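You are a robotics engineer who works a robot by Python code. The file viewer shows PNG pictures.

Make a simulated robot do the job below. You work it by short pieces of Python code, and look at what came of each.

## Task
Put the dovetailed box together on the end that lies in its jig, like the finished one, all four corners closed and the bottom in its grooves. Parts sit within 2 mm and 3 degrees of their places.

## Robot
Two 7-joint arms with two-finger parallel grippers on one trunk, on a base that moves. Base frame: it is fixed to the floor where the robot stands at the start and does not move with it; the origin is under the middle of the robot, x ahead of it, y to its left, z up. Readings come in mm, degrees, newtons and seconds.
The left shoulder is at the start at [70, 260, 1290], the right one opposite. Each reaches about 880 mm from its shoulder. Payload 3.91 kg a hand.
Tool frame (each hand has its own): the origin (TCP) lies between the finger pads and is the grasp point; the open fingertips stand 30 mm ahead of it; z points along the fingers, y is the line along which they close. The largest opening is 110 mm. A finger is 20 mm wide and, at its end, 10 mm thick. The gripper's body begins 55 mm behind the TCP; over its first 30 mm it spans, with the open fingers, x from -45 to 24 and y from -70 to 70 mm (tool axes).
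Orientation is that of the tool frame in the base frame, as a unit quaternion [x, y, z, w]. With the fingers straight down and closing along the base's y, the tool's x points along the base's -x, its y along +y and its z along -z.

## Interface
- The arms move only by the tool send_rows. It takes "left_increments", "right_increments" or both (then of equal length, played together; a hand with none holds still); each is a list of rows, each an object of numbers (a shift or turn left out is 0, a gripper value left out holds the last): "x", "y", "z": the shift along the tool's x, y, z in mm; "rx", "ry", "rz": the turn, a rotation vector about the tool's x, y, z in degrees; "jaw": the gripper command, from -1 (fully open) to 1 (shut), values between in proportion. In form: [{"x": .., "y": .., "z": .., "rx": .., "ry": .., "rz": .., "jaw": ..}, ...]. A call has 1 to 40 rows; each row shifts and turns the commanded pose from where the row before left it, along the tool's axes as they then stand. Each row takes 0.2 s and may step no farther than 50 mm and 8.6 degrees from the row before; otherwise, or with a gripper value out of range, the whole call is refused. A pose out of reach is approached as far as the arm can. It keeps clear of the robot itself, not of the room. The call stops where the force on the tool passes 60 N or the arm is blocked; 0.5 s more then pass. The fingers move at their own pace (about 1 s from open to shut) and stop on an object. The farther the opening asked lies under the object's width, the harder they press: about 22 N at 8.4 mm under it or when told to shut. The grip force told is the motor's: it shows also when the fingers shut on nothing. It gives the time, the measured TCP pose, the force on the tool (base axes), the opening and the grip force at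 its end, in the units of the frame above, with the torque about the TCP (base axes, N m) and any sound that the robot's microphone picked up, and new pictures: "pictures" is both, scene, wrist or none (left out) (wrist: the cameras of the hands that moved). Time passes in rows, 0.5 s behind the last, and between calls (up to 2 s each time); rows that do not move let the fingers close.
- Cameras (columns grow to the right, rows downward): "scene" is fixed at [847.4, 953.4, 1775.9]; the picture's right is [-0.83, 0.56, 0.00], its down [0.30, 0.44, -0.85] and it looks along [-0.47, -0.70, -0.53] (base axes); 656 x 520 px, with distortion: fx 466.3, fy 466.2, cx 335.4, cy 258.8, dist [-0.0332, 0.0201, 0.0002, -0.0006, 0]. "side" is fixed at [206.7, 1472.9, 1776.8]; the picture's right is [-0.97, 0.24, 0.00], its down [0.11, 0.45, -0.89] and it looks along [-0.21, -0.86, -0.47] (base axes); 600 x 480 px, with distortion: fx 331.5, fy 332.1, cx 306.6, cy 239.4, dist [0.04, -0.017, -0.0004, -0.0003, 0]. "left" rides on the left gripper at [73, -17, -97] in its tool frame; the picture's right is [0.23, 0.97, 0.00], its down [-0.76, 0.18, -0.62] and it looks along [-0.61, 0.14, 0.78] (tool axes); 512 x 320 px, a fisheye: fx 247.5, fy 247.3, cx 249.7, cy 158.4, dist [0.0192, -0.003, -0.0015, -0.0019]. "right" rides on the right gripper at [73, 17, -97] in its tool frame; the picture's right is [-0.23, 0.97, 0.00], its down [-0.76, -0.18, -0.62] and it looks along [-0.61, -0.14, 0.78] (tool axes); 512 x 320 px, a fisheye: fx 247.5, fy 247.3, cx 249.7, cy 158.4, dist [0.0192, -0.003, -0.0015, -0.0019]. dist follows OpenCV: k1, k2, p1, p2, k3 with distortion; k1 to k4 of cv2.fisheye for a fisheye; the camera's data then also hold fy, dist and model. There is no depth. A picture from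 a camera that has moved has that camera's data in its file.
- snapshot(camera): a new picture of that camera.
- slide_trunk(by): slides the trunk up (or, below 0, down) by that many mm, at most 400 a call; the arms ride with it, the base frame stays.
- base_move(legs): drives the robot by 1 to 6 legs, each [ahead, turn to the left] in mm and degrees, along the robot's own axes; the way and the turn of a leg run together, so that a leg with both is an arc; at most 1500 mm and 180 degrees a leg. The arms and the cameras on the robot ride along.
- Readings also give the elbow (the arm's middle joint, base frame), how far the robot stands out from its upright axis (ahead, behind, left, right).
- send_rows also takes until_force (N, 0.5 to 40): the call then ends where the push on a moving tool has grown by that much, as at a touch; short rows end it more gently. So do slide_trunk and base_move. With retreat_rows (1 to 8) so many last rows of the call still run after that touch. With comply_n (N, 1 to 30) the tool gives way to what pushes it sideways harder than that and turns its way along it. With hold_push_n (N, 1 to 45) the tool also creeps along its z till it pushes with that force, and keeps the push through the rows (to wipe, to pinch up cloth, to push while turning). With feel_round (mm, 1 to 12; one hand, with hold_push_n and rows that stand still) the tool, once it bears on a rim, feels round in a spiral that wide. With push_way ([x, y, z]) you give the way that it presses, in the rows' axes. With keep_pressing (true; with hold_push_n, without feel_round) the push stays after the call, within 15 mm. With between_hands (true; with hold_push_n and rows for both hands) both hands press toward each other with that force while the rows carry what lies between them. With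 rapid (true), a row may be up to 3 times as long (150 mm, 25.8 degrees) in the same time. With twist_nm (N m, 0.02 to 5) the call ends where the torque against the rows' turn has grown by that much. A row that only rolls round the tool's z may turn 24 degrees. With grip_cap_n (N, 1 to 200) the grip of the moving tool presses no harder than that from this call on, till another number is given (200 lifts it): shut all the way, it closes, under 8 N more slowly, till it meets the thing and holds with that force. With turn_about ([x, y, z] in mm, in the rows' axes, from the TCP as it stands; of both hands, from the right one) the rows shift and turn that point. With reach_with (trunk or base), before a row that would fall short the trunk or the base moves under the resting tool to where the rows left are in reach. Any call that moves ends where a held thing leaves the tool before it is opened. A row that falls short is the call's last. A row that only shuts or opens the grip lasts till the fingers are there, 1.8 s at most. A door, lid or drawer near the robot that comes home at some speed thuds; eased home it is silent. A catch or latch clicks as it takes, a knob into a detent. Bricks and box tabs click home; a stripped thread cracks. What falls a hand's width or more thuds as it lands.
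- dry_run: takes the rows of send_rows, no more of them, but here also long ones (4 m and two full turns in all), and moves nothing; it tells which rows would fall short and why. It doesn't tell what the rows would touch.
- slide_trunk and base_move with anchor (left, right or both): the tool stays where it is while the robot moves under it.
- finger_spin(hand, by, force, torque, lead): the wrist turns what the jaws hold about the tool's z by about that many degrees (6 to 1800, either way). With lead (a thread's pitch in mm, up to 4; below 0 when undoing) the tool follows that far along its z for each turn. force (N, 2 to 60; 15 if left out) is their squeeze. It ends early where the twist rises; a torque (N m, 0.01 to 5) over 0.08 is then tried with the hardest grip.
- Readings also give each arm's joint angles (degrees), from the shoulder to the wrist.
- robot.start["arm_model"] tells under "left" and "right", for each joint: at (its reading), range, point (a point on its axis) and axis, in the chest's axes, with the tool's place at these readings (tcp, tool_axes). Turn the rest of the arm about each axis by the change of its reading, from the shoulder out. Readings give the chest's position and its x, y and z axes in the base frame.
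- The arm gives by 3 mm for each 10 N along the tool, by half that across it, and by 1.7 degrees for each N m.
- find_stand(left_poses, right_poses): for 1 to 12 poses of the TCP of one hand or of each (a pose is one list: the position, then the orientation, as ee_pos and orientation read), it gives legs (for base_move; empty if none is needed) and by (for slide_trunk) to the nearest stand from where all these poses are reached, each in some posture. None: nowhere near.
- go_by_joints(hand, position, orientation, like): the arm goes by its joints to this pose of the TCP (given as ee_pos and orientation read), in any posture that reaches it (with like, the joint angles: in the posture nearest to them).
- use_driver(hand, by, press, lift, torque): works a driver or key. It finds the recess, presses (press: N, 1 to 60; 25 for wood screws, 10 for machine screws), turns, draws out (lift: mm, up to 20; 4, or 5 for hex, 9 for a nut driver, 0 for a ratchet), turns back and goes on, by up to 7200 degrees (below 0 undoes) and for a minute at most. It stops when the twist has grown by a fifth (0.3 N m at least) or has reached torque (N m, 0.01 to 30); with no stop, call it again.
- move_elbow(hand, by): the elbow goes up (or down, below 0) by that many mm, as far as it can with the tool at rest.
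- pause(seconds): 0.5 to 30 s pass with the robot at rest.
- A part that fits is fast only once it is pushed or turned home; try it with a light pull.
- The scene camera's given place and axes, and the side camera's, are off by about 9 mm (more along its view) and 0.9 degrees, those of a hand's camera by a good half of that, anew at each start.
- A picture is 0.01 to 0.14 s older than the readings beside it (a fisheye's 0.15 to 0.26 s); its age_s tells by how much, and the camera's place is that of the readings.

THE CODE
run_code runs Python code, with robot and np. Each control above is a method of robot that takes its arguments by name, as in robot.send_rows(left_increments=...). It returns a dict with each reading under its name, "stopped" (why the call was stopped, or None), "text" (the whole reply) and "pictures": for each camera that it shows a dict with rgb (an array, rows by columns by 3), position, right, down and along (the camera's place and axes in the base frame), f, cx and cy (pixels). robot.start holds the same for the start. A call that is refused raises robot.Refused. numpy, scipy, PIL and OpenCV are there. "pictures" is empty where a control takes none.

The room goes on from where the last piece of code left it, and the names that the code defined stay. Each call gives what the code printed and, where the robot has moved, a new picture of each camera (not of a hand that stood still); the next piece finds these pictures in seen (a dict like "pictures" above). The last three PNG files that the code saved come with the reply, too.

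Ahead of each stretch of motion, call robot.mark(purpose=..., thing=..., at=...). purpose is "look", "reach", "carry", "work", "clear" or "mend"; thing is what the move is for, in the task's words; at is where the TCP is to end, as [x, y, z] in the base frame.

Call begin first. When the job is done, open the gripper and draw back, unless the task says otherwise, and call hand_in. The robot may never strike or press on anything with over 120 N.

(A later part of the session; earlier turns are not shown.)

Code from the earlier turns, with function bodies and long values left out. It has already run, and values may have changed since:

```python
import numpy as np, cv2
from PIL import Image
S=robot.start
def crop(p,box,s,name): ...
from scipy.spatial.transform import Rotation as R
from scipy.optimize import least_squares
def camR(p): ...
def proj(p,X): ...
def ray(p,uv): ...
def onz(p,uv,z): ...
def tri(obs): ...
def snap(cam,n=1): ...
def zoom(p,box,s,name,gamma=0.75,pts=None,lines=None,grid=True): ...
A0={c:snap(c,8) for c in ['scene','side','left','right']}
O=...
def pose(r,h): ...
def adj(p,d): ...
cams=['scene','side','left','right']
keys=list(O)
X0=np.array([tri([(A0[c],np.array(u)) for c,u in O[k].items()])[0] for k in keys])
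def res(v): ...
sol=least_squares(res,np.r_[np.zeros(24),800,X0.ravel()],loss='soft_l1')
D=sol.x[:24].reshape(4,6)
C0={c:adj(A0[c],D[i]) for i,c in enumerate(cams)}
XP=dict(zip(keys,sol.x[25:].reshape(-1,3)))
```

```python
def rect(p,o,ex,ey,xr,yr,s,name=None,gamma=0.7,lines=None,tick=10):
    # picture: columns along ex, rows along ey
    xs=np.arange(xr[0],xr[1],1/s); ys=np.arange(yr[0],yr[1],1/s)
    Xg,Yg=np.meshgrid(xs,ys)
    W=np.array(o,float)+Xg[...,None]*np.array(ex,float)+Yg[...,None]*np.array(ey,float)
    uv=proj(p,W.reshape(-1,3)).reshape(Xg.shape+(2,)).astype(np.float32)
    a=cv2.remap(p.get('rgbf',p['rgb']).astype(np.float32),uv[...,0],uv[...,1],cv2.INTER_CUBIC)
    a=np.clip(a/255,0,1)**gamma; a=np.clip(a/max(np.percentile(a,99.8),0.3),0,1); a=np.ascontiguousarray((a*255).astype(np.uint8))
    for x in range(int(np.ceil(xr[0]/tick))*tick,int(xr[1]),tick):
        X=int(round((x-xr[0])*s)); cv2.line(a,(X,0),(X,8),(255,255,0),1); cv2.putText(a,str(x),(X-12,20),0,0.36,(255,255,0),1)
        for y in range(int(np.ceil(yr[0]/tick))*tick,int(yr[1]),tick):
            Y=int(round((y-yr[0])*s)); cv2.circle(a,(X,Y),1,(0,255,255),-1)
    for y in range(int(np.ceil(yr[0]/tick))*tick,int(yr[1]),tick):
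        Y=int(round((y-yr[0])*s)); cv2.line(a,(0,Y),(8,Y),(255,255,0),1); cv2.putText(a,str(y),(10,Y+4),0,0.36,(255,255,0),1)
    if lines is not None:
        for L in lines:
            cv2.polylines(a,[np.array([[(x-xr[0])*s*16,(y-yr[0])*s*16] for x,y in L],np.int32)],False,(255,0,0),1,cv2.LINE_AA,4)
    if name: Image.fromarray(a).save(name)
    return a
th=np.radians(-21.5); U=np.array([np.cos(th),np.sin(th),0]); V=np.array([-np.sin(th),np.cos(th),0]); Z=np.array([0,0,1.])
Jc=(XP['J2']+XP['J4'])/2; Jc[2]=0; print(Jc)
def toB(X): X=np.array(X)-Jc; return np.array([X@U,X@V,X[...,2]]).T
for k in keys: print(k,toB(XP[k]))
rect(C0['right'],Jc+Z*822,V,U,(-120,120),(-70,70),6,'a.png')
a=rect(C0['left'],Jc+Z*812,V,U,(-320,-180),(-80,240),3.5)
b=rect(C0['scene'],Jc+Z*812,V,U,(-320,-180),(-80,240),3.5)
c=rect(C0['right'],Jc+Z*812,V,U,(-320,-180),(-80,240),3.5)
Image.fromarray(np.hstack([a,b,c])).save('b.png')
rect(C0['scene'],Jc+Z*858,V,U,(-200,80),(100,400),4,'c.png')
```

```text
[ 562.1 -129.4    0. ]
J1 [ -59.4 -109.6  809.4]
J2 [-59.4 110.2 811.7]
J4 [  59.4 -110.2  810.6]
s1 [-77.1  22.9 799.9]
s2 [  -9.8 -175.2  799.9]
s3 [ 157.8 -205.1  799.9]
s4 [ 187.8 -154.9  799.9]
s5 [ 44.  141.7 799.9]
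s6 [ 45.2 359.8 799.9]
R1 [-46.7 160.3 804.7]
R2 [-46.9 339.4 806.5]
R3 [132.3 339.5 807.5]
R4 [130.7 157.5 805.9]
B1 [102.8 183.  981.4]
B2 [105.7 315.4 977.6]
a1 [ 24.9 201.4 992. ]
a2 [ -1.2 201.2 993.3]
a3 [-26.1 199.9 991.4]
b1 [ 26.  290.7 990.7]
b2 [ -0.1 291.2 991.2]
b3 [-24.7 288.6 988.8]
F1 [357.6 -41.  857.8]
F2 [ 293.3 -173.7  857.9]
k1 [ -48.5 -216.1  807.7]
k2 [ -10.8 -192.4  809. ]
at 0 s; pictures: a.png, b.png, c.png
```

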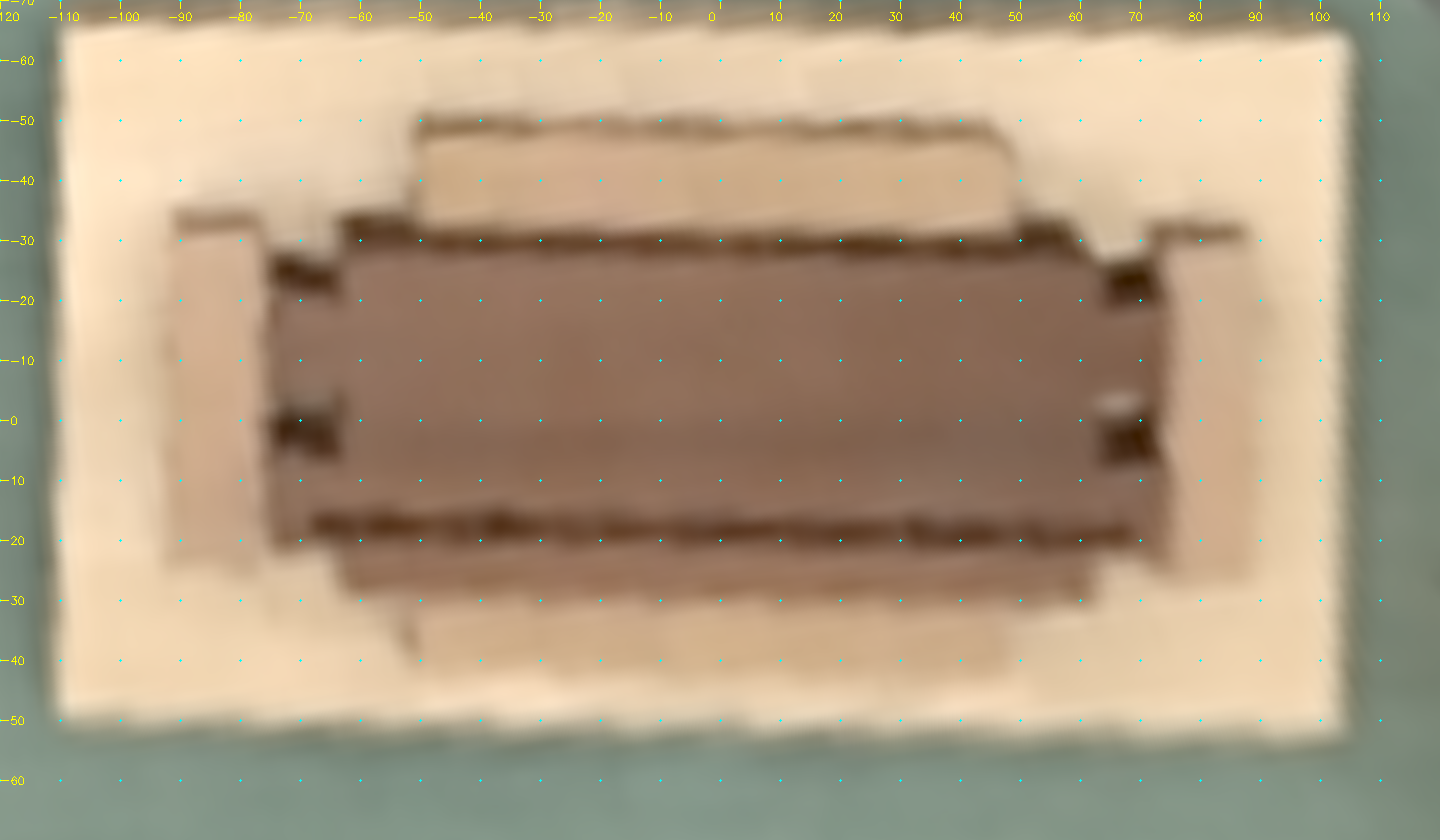

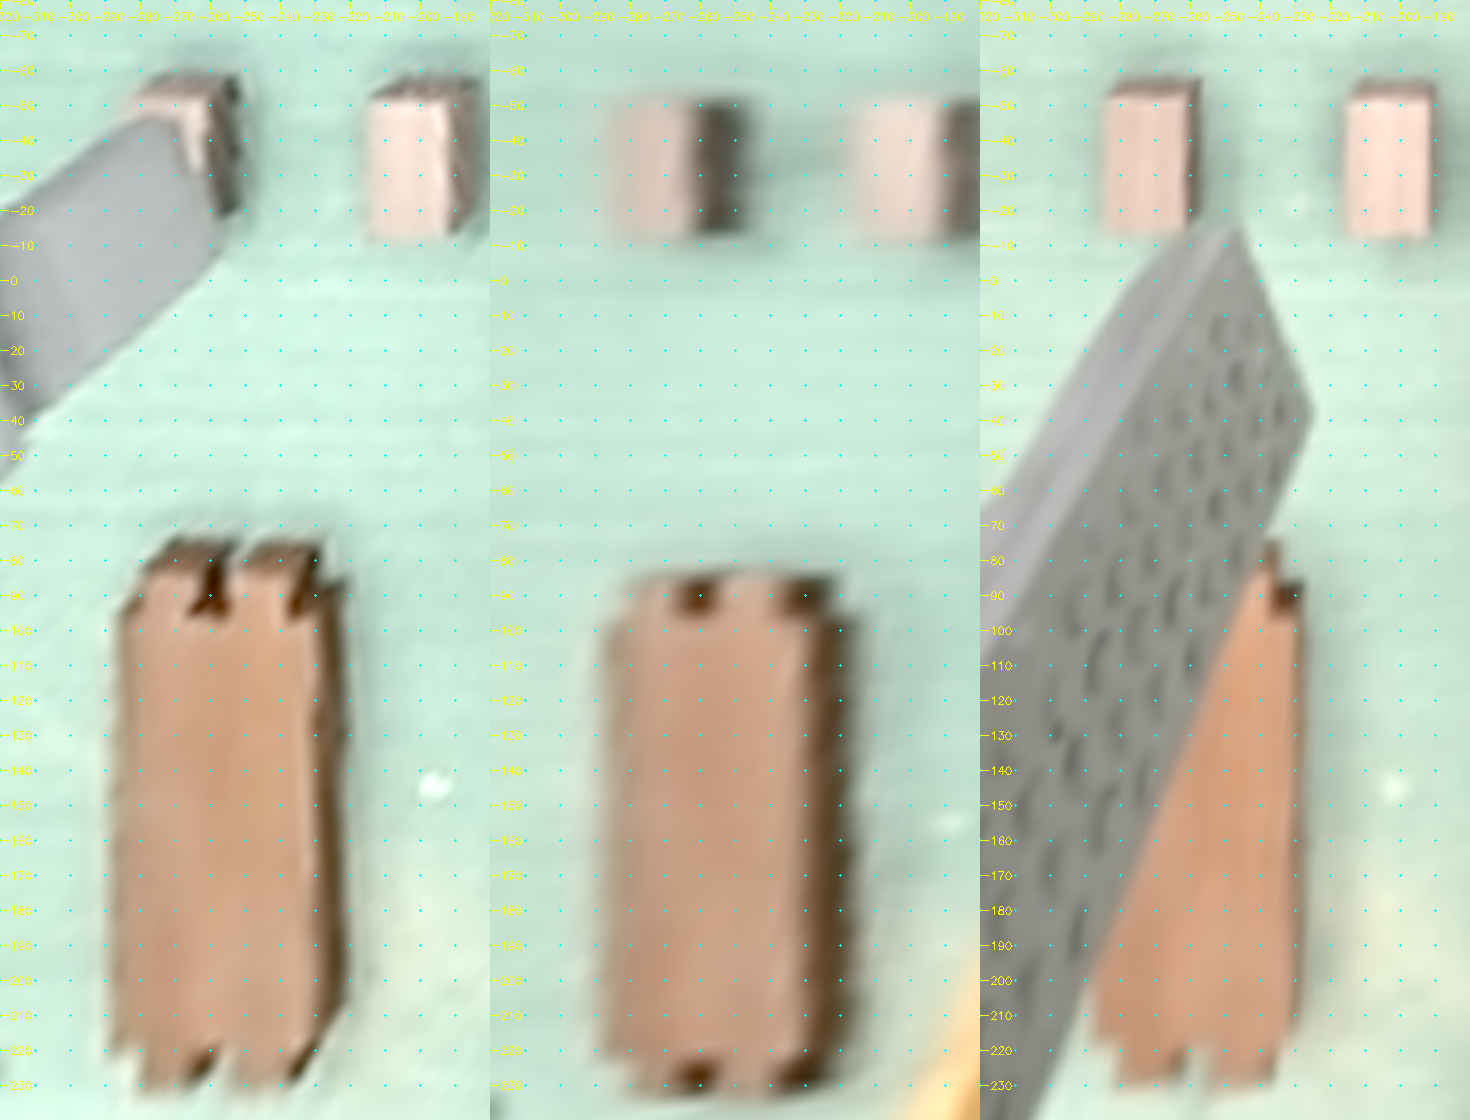

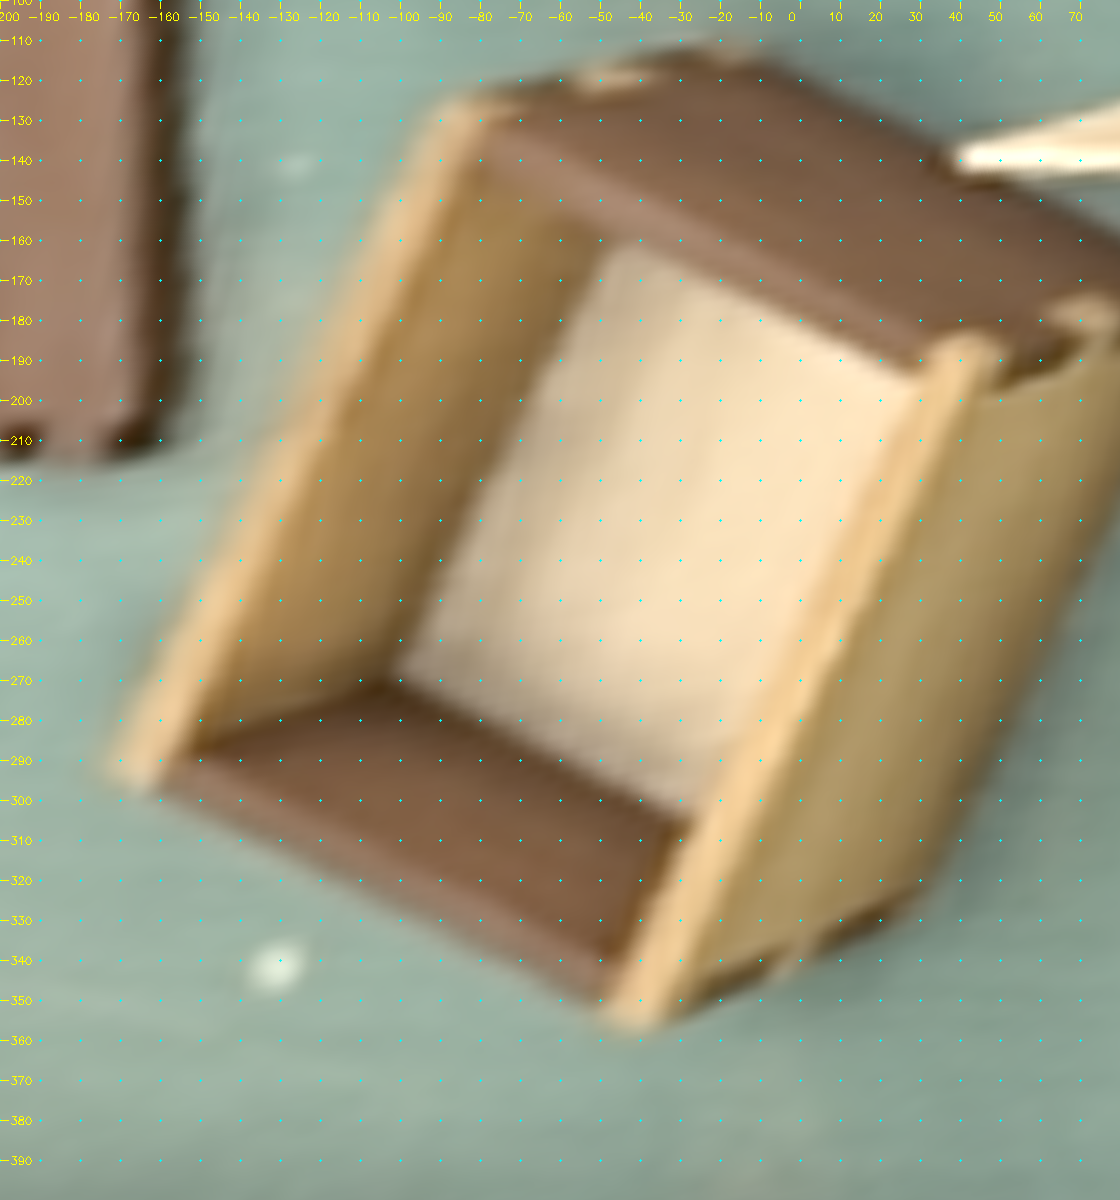

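```python
def W(u,v,z): return Jc+U*u+V*v+Z*z
def Qd(yaw=0): # fingers down, yaw about world z from default (x=-U,y=+V)
    return R.from_euler('z',yaw,degrees=True)*R.from_matrix(np.array([-U,V,-Z]).T)
def PL(p,Q): return [float(x) for x in list(p)+list(Q.as_quat())]
print('edge',toB(onz(C0['scene'],[(247.5,273),(258,400),(270,510),(84,291)],800)))
print('robot',toB([0,0,0]))
Lp=[PL(W(0,201,960),Qd()),PL(W(0,290,960),Qd()),PL(W(0,-69,965),Qd()),PL(W(0,-69,1030),Qd()),PL(W(104,249,970),Qd(90)),PL(W(104,249,1180),Qd(90)),PL(W(17,0,1180),Qd(90)),PL(W(17,0,980),Qd(90))]
Rp=[PL(W(157,-255,831),Qd()),PL(W(0,0,1015),Qd(-90)),PL(W(0,0,1015),Qd(90)),PL(W(0,69,1030),Qd(-90))]
print(robot.find_stand(left_poses=Lp,right_poses=Rp)['text'])
zoom(A0['side'],(0,220,340,480),4,'a.png')
zoom(A0['right'],(0,0,512,320),2.5,'b.png')
```

```text
edge [[-132.1 -353.8  800. ]
 [-120.5  254.9  800. ]
 [-120.4  557.5  800. ]
 [ 439.4 -362.7  800. ]]
robot [-570.5  -85.6    0. ]
legs: [[0.0, -45.0], [212.1, 0.0], [0.0, 45.0]]
by: 0.0
at 0 s; pictures: scene, side, a.png, b.png
```

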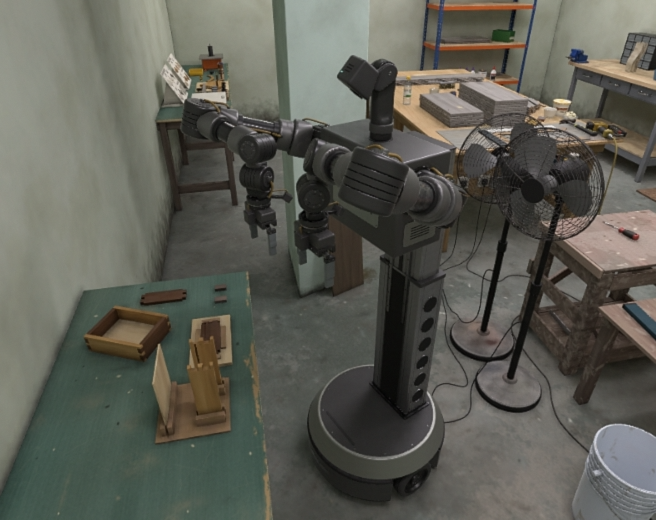

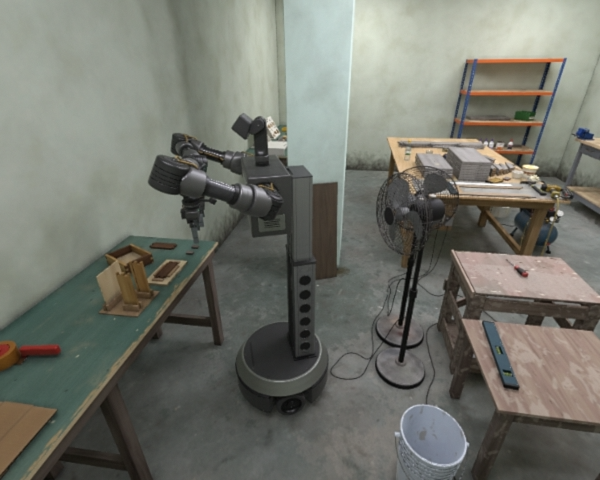

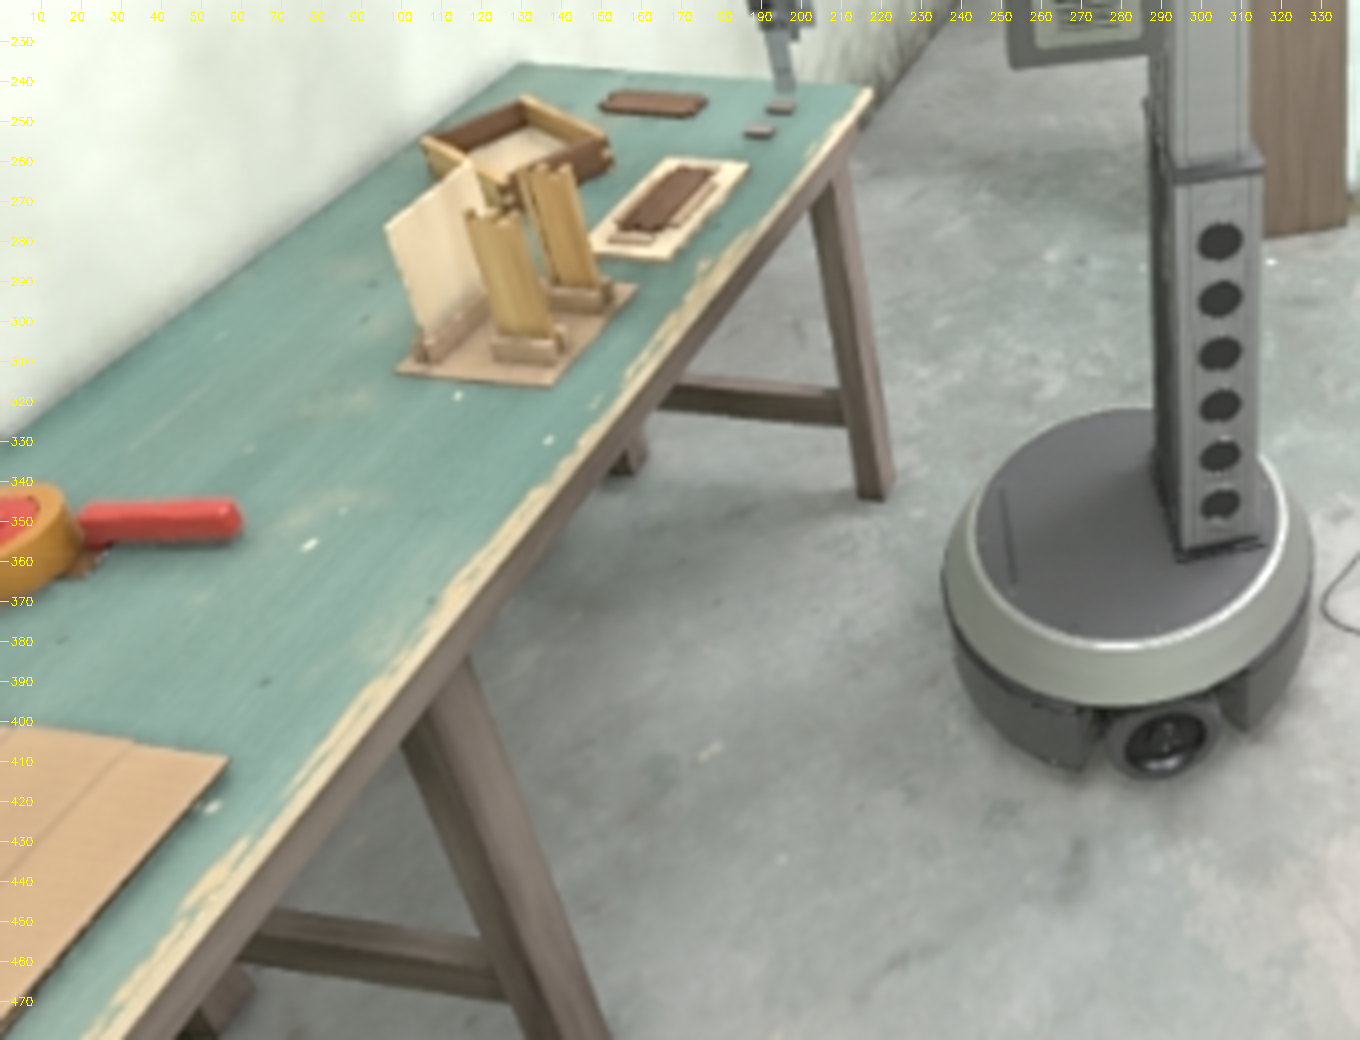

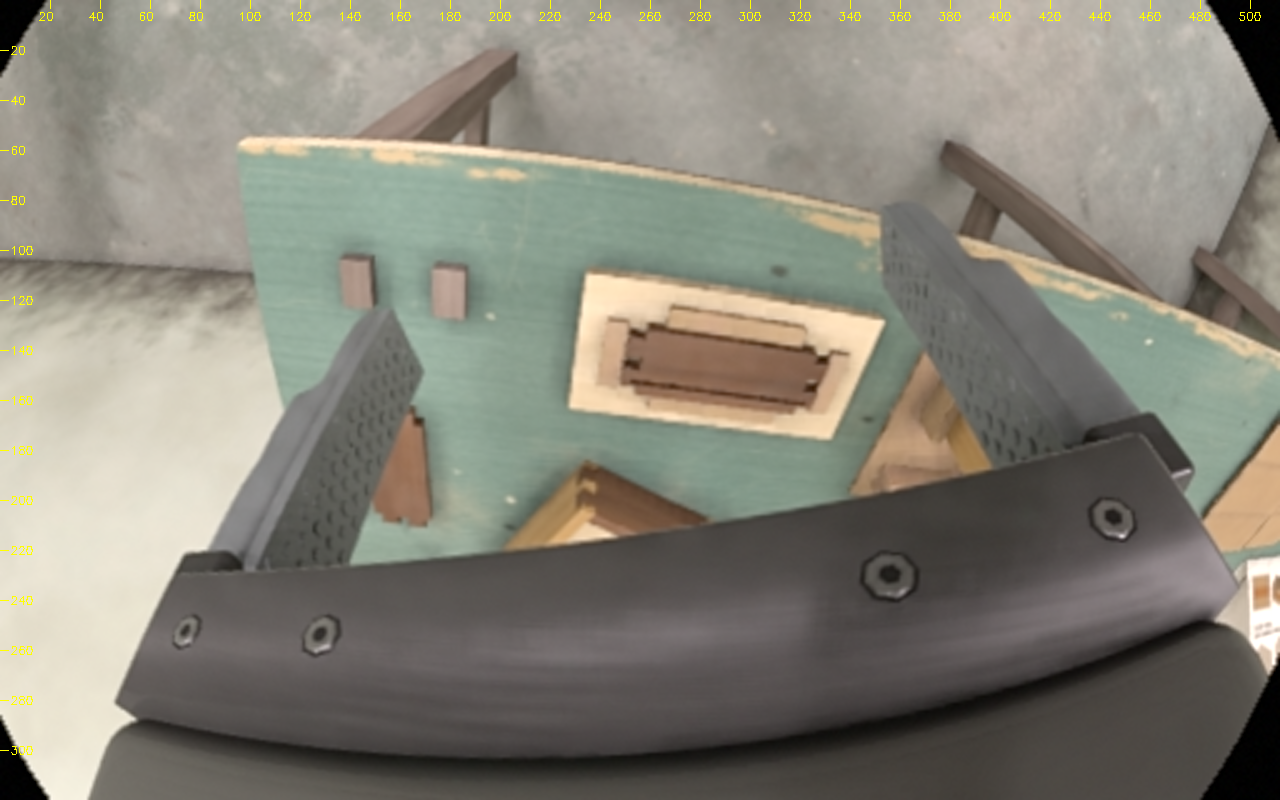

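```python
AM=S['arm_model']
def fk(h,q):
    m=AM[h]; Rm=np.eye(3); t=np.zeros(3); pts=[]
    for i in range(7):
        a=np.array(m['axis'][i]); a=a/np.linalg.norm(a); p=np.array(m['point'][i])
        pts.append(Rm@p+t)
        Ri=R.from_rotvec(a*np.radians(q[i]-m['at'][i])).as_matrix()
        t=t+Rm@(p-Ri@p); Rm=Rm@Ri
    return Rm@np.array(m['tcp'])+t, Rm@np.array(m['tool_axes']).T, np.array(pts)
def ik(h,p,Q,q0,w=0.02):
    rg=np.array(AM[h]['range']); Mq=Q.as_matrix()
    def f(q):
        a,b,_=fk(h,q)
        mid=(q-rg.mean(1))/(np.diff(rg)[:,0]/2)
        return np.r_[a-p,np.degrees(R.from_matrix(b.T@Mq).as_rotvec())*3,w*0.3*(q-q0),0.7*mid**6]
    s=least_squares(f,np.clip(q0,rg[:,0]+.1,rg[:,1]-.1),bounds=(rg[:,0],rg[:,1]))
    return s.x,np.linalg.norm(s.fun[:6])
def test(u,v,hd,zc,Lp,Rp):
    c=W(u,v,zc); Rc=R.from_euler('z',hd,degrees=True)
    for h,L in (('left',Lp),('right',Rp)):
        q=np.array(AM[h]['at'])
        for P in L:
            q,e=ik(h,Rc.inv().apply(np.array(P[:3])-c),Rc.inv()*R.from_quat(P[3:]),q)
            print(h[0],toB(P[:3]),q,round(e,1))
print('legs',toB(onz(C0['side'],[(219,344)],0)),toB(onz(C0['right'],[(202,23),(381,59)],0)))
for u,v in [(-450,-20),(-420,-20)]:
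    print(u,v);test(u,v,-21.5,1290,Lp,Rp)
zoom(A0['right'],(470,190,512,290),10,'a.png')
```

```text
legs [[ -71.5 -294.9    0. ]] [[ -73.7 -307.5    0. ]
 [ -69.4  603.2    0. ]]
-450 -20
l [ -0. 201. 960.] [ 114.1   14.  -147.   120.3  -38.9   -2.9 -172. ] 19.7
l [  0. 290. 960.] [ 113.5   24.  -147.   124.3  -48.7  -10.3 -172. ] 48.2
l [  0. -69. 965.] [ 104.2  -13.1 -123.7   92.5  -52.5   12.3 -164.4] 0.0
l [   0.  -69. 1030.] [ 112.6  -11.7 -120.4   96.1  -52.9   18.6 -162.2] 0.0
l [104. 249. 970.] [  99.8   30.3 -120.3   92.6  -64.4    7.3 -118.3] 0.0
l [ 104.  249. 1180.] [ 127.5   27.3 -126.5   94.6  -70.2   31.3 -117.9] 0.0
l [  17.   -0. 1180.] [ 126.9    2.  -111.7  101.2  -62.7   32.4  -80.1] 0.0
l [ 17.  -0. 980.] [ 101.7   -0.4 -117.1   99.1  -61.4    7.4  -81.4] 0.0
r [ 157. -255.  831.] [  93.3    7.7 -147.    80.5  -38.9    1.1 -172. ] 79.2
r [   0.    0. 1015.] [ 105.6   -5.4 -113.8   98.8  -62.8   11.6  -76.3] 0.0
r [   0.    0. 1015.] [ 107.8  -23.  -123.3  137.5  -84.   -41.2 -172. ] 151.7
r [  -0.   69. 1030.] [ 103.9  -14.4 -108.3   85.8  -69.1   14.9  -79.2] 0.0
-420 -20
l [ -0. 201. 960.] [ 114.1   15.3 -147.   125.5  -38.5   -6.1 -172. ] 12.0
l [  0. 290. 960.] [ 113.4   25.8 -147.   129.3  -49.1  -13.1 -172. ] 40.4
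l [  0. -69. 965.] [ 102.7  -12.4 -119.8   98.   -56.2    8.1 -160.5] 0.0
l [   0.  -69. 1030.] [ 111.1  -10.8 -115.7  101.5  -57.1   14.7 -158.2] 0.0
l [104. 249. 970.] [ 100.1   33.  -119.7  100.5  -64.8    4.1 -113.8] 0.0
l [ 104.  249. 1180.] [ 129.4   30.4 -125.1  102.8  -69.9   29.6 -112.7] 0.0
l [  17.   -0. 1180.] [ 127.9    2.9 -109.4  107.7  -61.6   30.9  -73.9] 0.0
l [ 17.  -0. 980.] [ 102.1   -0.6 -116.6  105.5  -61.2    4.9  -75.5] 0.0
r [ 157. -255.  831.] [  94.     8.3 -147.    86.2  -40.    -1.7 -172. ] 70.7
r [   0.    0. 1015.] [ 106.2   -5.7 -113.   105.   -62.3    9.5  -70.2] 0.0
r [   0.    0. 1015.] [ 107.7  -23.  -119.7  140.2  -84.   -37.7 -172. ] 138.7
r [  -0.   69. 1030.] [ 104.4  -14.4 -107.1   92.4  -68.8   13.   -72.9] 0.0
at 0 s; pictures: a.png
```

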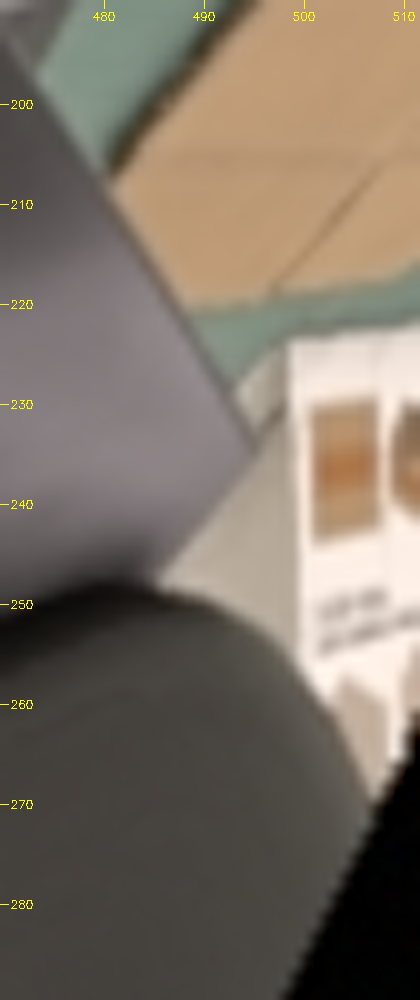

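```python
Lp=[PL(W(-30,150,1080),Qd(90)),PL(W(0,201,960),Qd(180)),PL(W(0,290,960),Qd(180)),PL(W(0,-69,965),Qd(180)),PL(W(0,-69,1030),Qd(180)),PL(W(104,249,970),Qd(90)),PL(W(104,249,1180),Qd(90)),PL(W(17,0,1180),Qd(90)),PL(W(17,0,980),Qd(90))]
Rp=[PL(W(0,-230,1000),Qd(-90)),PL(W(110,-220,960),Qd(-200)),PL(W(157,-255,831),Qd(-180)),PL(W(0,0,1015),Qd(-90)),PL(W(0,69,1030),Qd(-90)),PL(W(100,-200,1015),Qd(-180)),PL(W(0,0,1015),Qd(-270)),PL(W(0,69,1015),Qd(-270))]
test(-424,-58,-21.5,1290,Lp,Rp)
print()
test(-431,-31,0,1290,Lp,Rp)
```

```text
l [ -30.  150. 1080.] [ 117.4   30.4 -115.5  134.9  -66.     9.2  -78.8] 0.0
l [ -0. 201. 960.] [  99.1   37.2 -119.7  123.1  -65.7   -6.6   -7.4] 0.0
l [  0. 290. 960.] [  99.9   51.4 -120.3  120.7  -67.4   -5.8  -23.5] 0.0
l [  0. -69. 965.] [  97.6   -4.4 -113.1  102.2  -65.3    2.6   15.6] 0.0
l [   0.  -69. 1030.] [ 107.6   -3.8 -111.7  106.2  -63.4   10.7   19.1] 0.0
l [104. 249. 970.] [ 101.6   36.7 -122.6   99.1  -63.3    5.3 -119. ] 0.0
l [ 104.  249. 1180.] [ 130.3   33.7 -127.8  101.   -71.    29.5 -118.8] 0.0
l [  17.   -0. 1180.] [ 128.4    8.2 -110.9  111.6  -61.9   29.9  -76.1] 0.0
l [ 17.  -0. 980.] [ 102.4    5.  -117.5  109.4  -61.2    3.3  -77.8] 0.0
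r [   0. -230. 1000.] [ 103.5   23.7 -115.7  123.6  -66.5   -0.5  -83. ] 0.0
r [ 110. -220.  960.] [  96.5   18.8 -115.6   94.2  -66.2    4.5    4.9] 0.0
r [ 157. -255.  831.] [  80.5   16.  -116.6   67.7  -59.5    2.1  -35.5] 0.0
r [   0.    0. 1015.] [ 104.5  -10.6 -110.8   97.5  -64.9   11.2  -72. ] 0.0
r [  -0.   69. 1030.] [ 104.7  -20.4 -108.2   83.4  -68.3   16.3  -75.3] 0.0
r [ 100. -200. 1015.] [ 104.5   16.7 -116.6   99.2  -65.8   10.2   -8.6] 0.0
r [   0.    0. 1015.] [ 103.4  -10.2 -109.3   97.2  -66.9   10.4  107.3] 0.0
r [  -0.   69. 1015.] [ 102.3  -20.5 -108.4   82.5  -68.8   14.3  103.9] 0.0

l [ -30.  150. 1080.] [ 113.5    2.1 -110.   108.8  -64.6   16.3  -95.3] 0.0
l [ -0. 201. 960.] [  97.2    5.5 -115.5   97.6  -64.6    4.   -20.2] 0.0
l [  0. 290. 960.] [  97.9   16.1 -117.6   97.2  -63.9    4.4  -31.2] 0.0
l [  0. -69. 965.] [ 80.5 -23.  -91.1  74.2 -83.3  -9.4 -15.4] 24.1
l [   0.  -69. 1030.] [ 93.1 -23.  -92.5  79.1 -80.4   2.8  -9. ] 23.5
l [104. 249. 970.] [  97.6   -0.8 -122.1   67.   -62.6   19.2 -131.1] 0.0
l [ 104.  249. 1180.] [ 121.8   -2.4 -125.3   69.1  -67.1   42.3 -131.4] 0.0
l [  17.   -0. 1180.] [ 126.6  -20.2 -106.6   80.8  -65.    38.4  -97. ] 0.0
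l [ 17.  -0. 980.] [  97.   -22.4 -109.9   77.2  -69.3   11.2 -101. ] 0.0
r [   0. -230. 1000.] [ 109.9   55.5 -126.3  144.   -69.2   -8.9  -75.2] 0.0
r [ 110. -220.  960.] [ 100.1   54.2 -120.1  116.9  -67.7   -4.4   11.7] 0.0
r [ 157. -255.  831.] [  78.3   53.  -113.9   92.7  -57.    -8.4  -29.8] 0.0
r [   0.    0. 1015.] [ 106.    16.7 -114.9  124.2  -64.9    1.8  -54. ] 0.0
r [  -0.   69. 1030.] [ 108.4    7.1 -114.5  113.5  -62.7    8.3  -54.1] 0.0
r [ 100. -200. 1015.] [ 110.5   51.2 -123.1  122.4  -69.1    1.9   -0.7] 0.0
r [   0.    0. 1015.] [ 106.3   16.6 -115.3  124.2  -64.5    1.9  126. ] 0.0
r [  -0.   69. 1015.] [ 106.2    6.9 -114.9  112.8  -63.     6.4  125.3] 0.0
at 0 s; pictures: none, as the robot has not moved
```

```python
VIEWS=[]
def keep(cam,r,n=6,tag=''):
    p=snap(cam,n); p['cam']=cam; p['tag']=tag
    if cam in('left','right'): p['tp'],p['tq']=pose(r,cam); p['w']=r[cam+'_width']
    VIEWS.append(p); return p
for c in ['left','right']:
    p=A0[c]; p['cam']=c;p['tag']='start';p['tp'],p['tq']=pose(S,c);p['w']=110;VIEWS.append(p)
robot.mark(purpose='reach',thing='the sides in the rack',at=[500.,60.,1160.])
r=robot.base_move(legs=[[148,-20.5]])
print(r['text'])
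pl=keep('left',r,8,'stand'); pr=keep('right',r,8,'stand')
for p in (pl,pr): print(toB(p['tp']),p['tq'].inv().apply(p['position']-p['tp']),np.round(p['tq'].inv().as_matrix()@camR(p),4).T.tolist())
zoom(pl,(0,0,512,260),2.7,'a.png'); zoom(pr,(0,0,512,260),2.7,'b.png')
```

```text
time_s: 2.2
left_ee_pos: [530.9, -16.1, 1160.8]
left_orientation: [0.179, 0.984, 0.0, 0.0]
left_force: [0.4, -0.1, -0.6]
left_torque: [-0.01, -0.03, -0.01]
left_width: 110.1
left_finger_force: 0.2
left_joint angles: [119.5, 23.7, -93.8, 138.2, -74.5, 23.9, -153.1]
left_elbow: [639.9, 195.3, 1462.6]
right_ee_pos: [420.9, -296.3, 1091.4]
right_orientation: [0.18, 0.984, 0.001, -0.001]
right_force: [0.8, 0.0, -0.1]
right_torque: [0.0, -0.01, 0.02]
right_width: 110.0
right_finger_force: 0.0
right_joint angles: [108.0, 23.3, -95.6, 141.3, -77.9, 11.5, -151.6]
right_elbow: [395.7, -531.1, 1399.8]
trunk travel left (down, up): [-800.0, 140.0]
robot x, y, heading: [143.5, -31.4, -20.3]
stands out: [489.0, 284.0, 453.0, 452.0]
chest position: [144.5, -25.2, 1290.5]
chest axes: [[0.9351, -0.3543, 0.0005], [0.3543, 0.9351, -0.0003], [-0.0004, 0.0004, 1.0]]
[ -70.6   94.  1160.8] [ 73.1 -15.1 -97.8] [[0.2255, 0.9742, -0.0011], [-0.7619, 0.1757, -0.6234], [-0.6071, 0.1414, 0.7819]]
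[ -70.2 -207.  1091.4] [ 73.   16.1 -96.2] [[-0.228, 0.9737, -0.0011], [-0.7589, -0.1784, -0.6263], [-0.61, -0.142, 0.7796]]
at 2 s; pictures: scene, right, left, side, a.png, b.png
```

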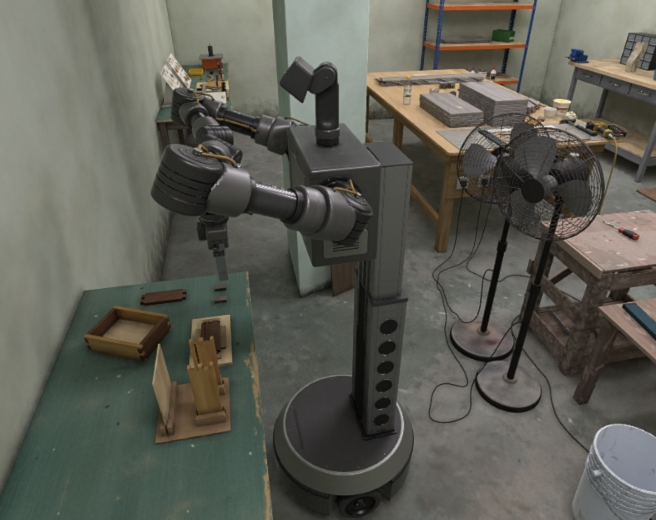

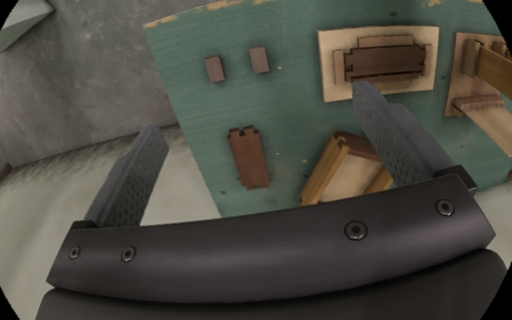

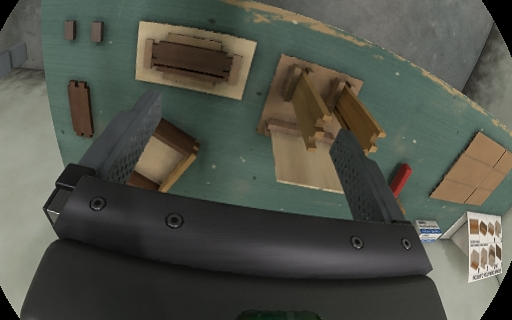

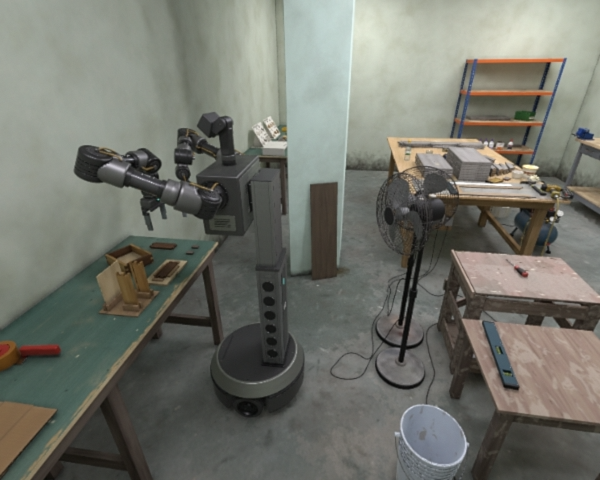

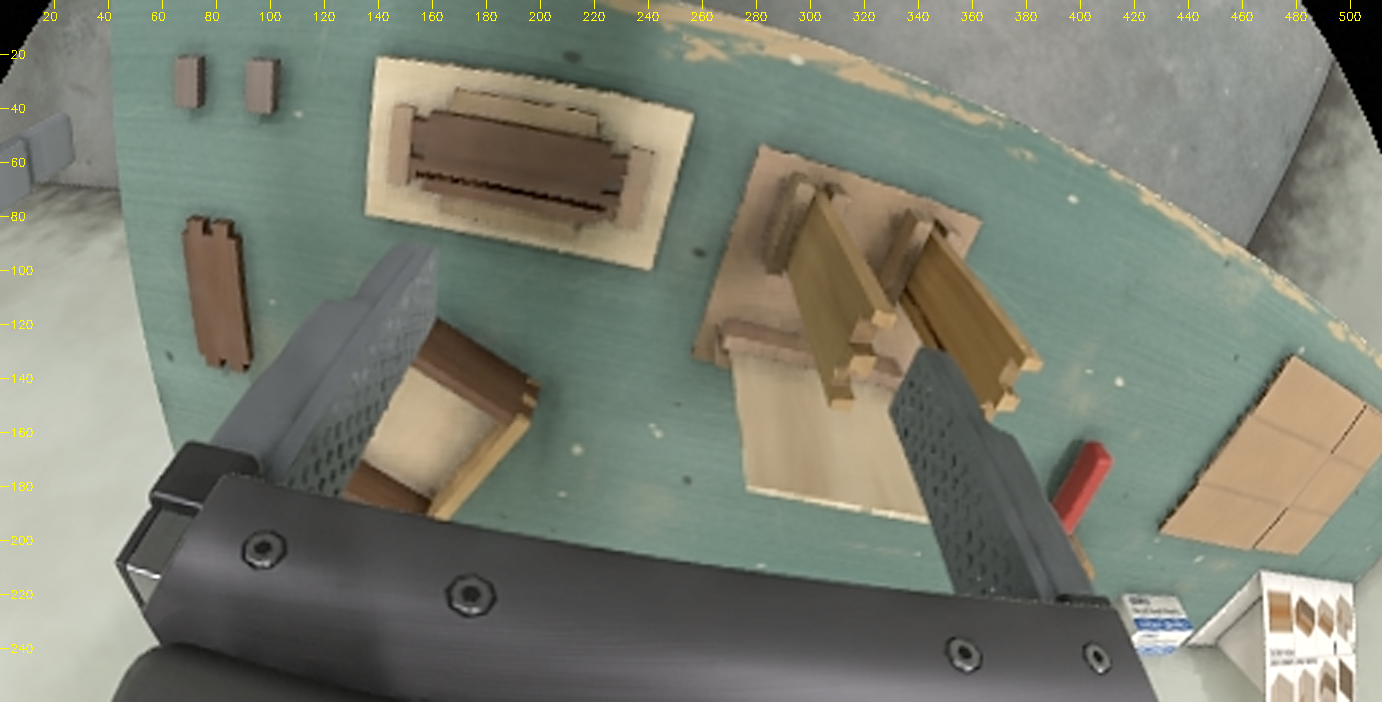

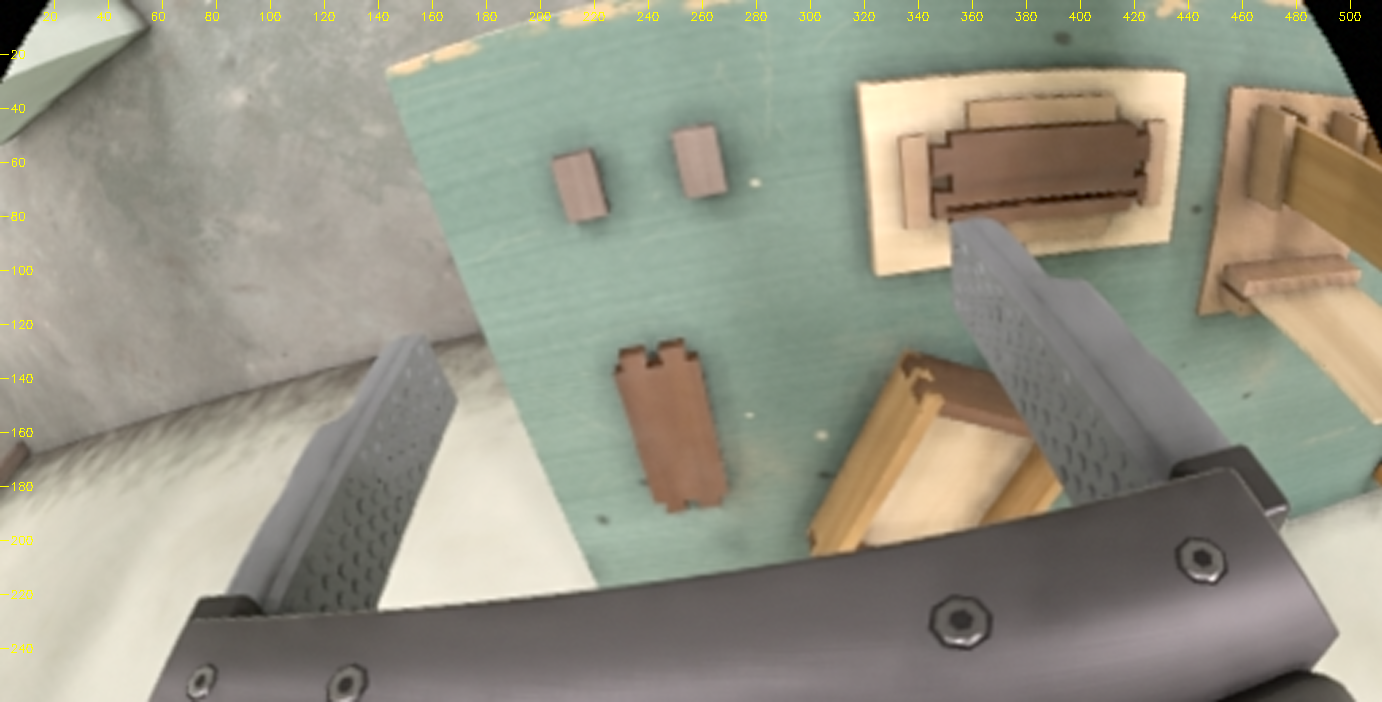

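```python
zoom(pl,(250,50,395,200),8,'a.png'); zoom(pr,(310,5,460,110),9,'b.png'); zoom(pr,(215,115,315,200),12,'c.png')
```

```text
at 2 s; pictures: a.png, b.png, c.png
```

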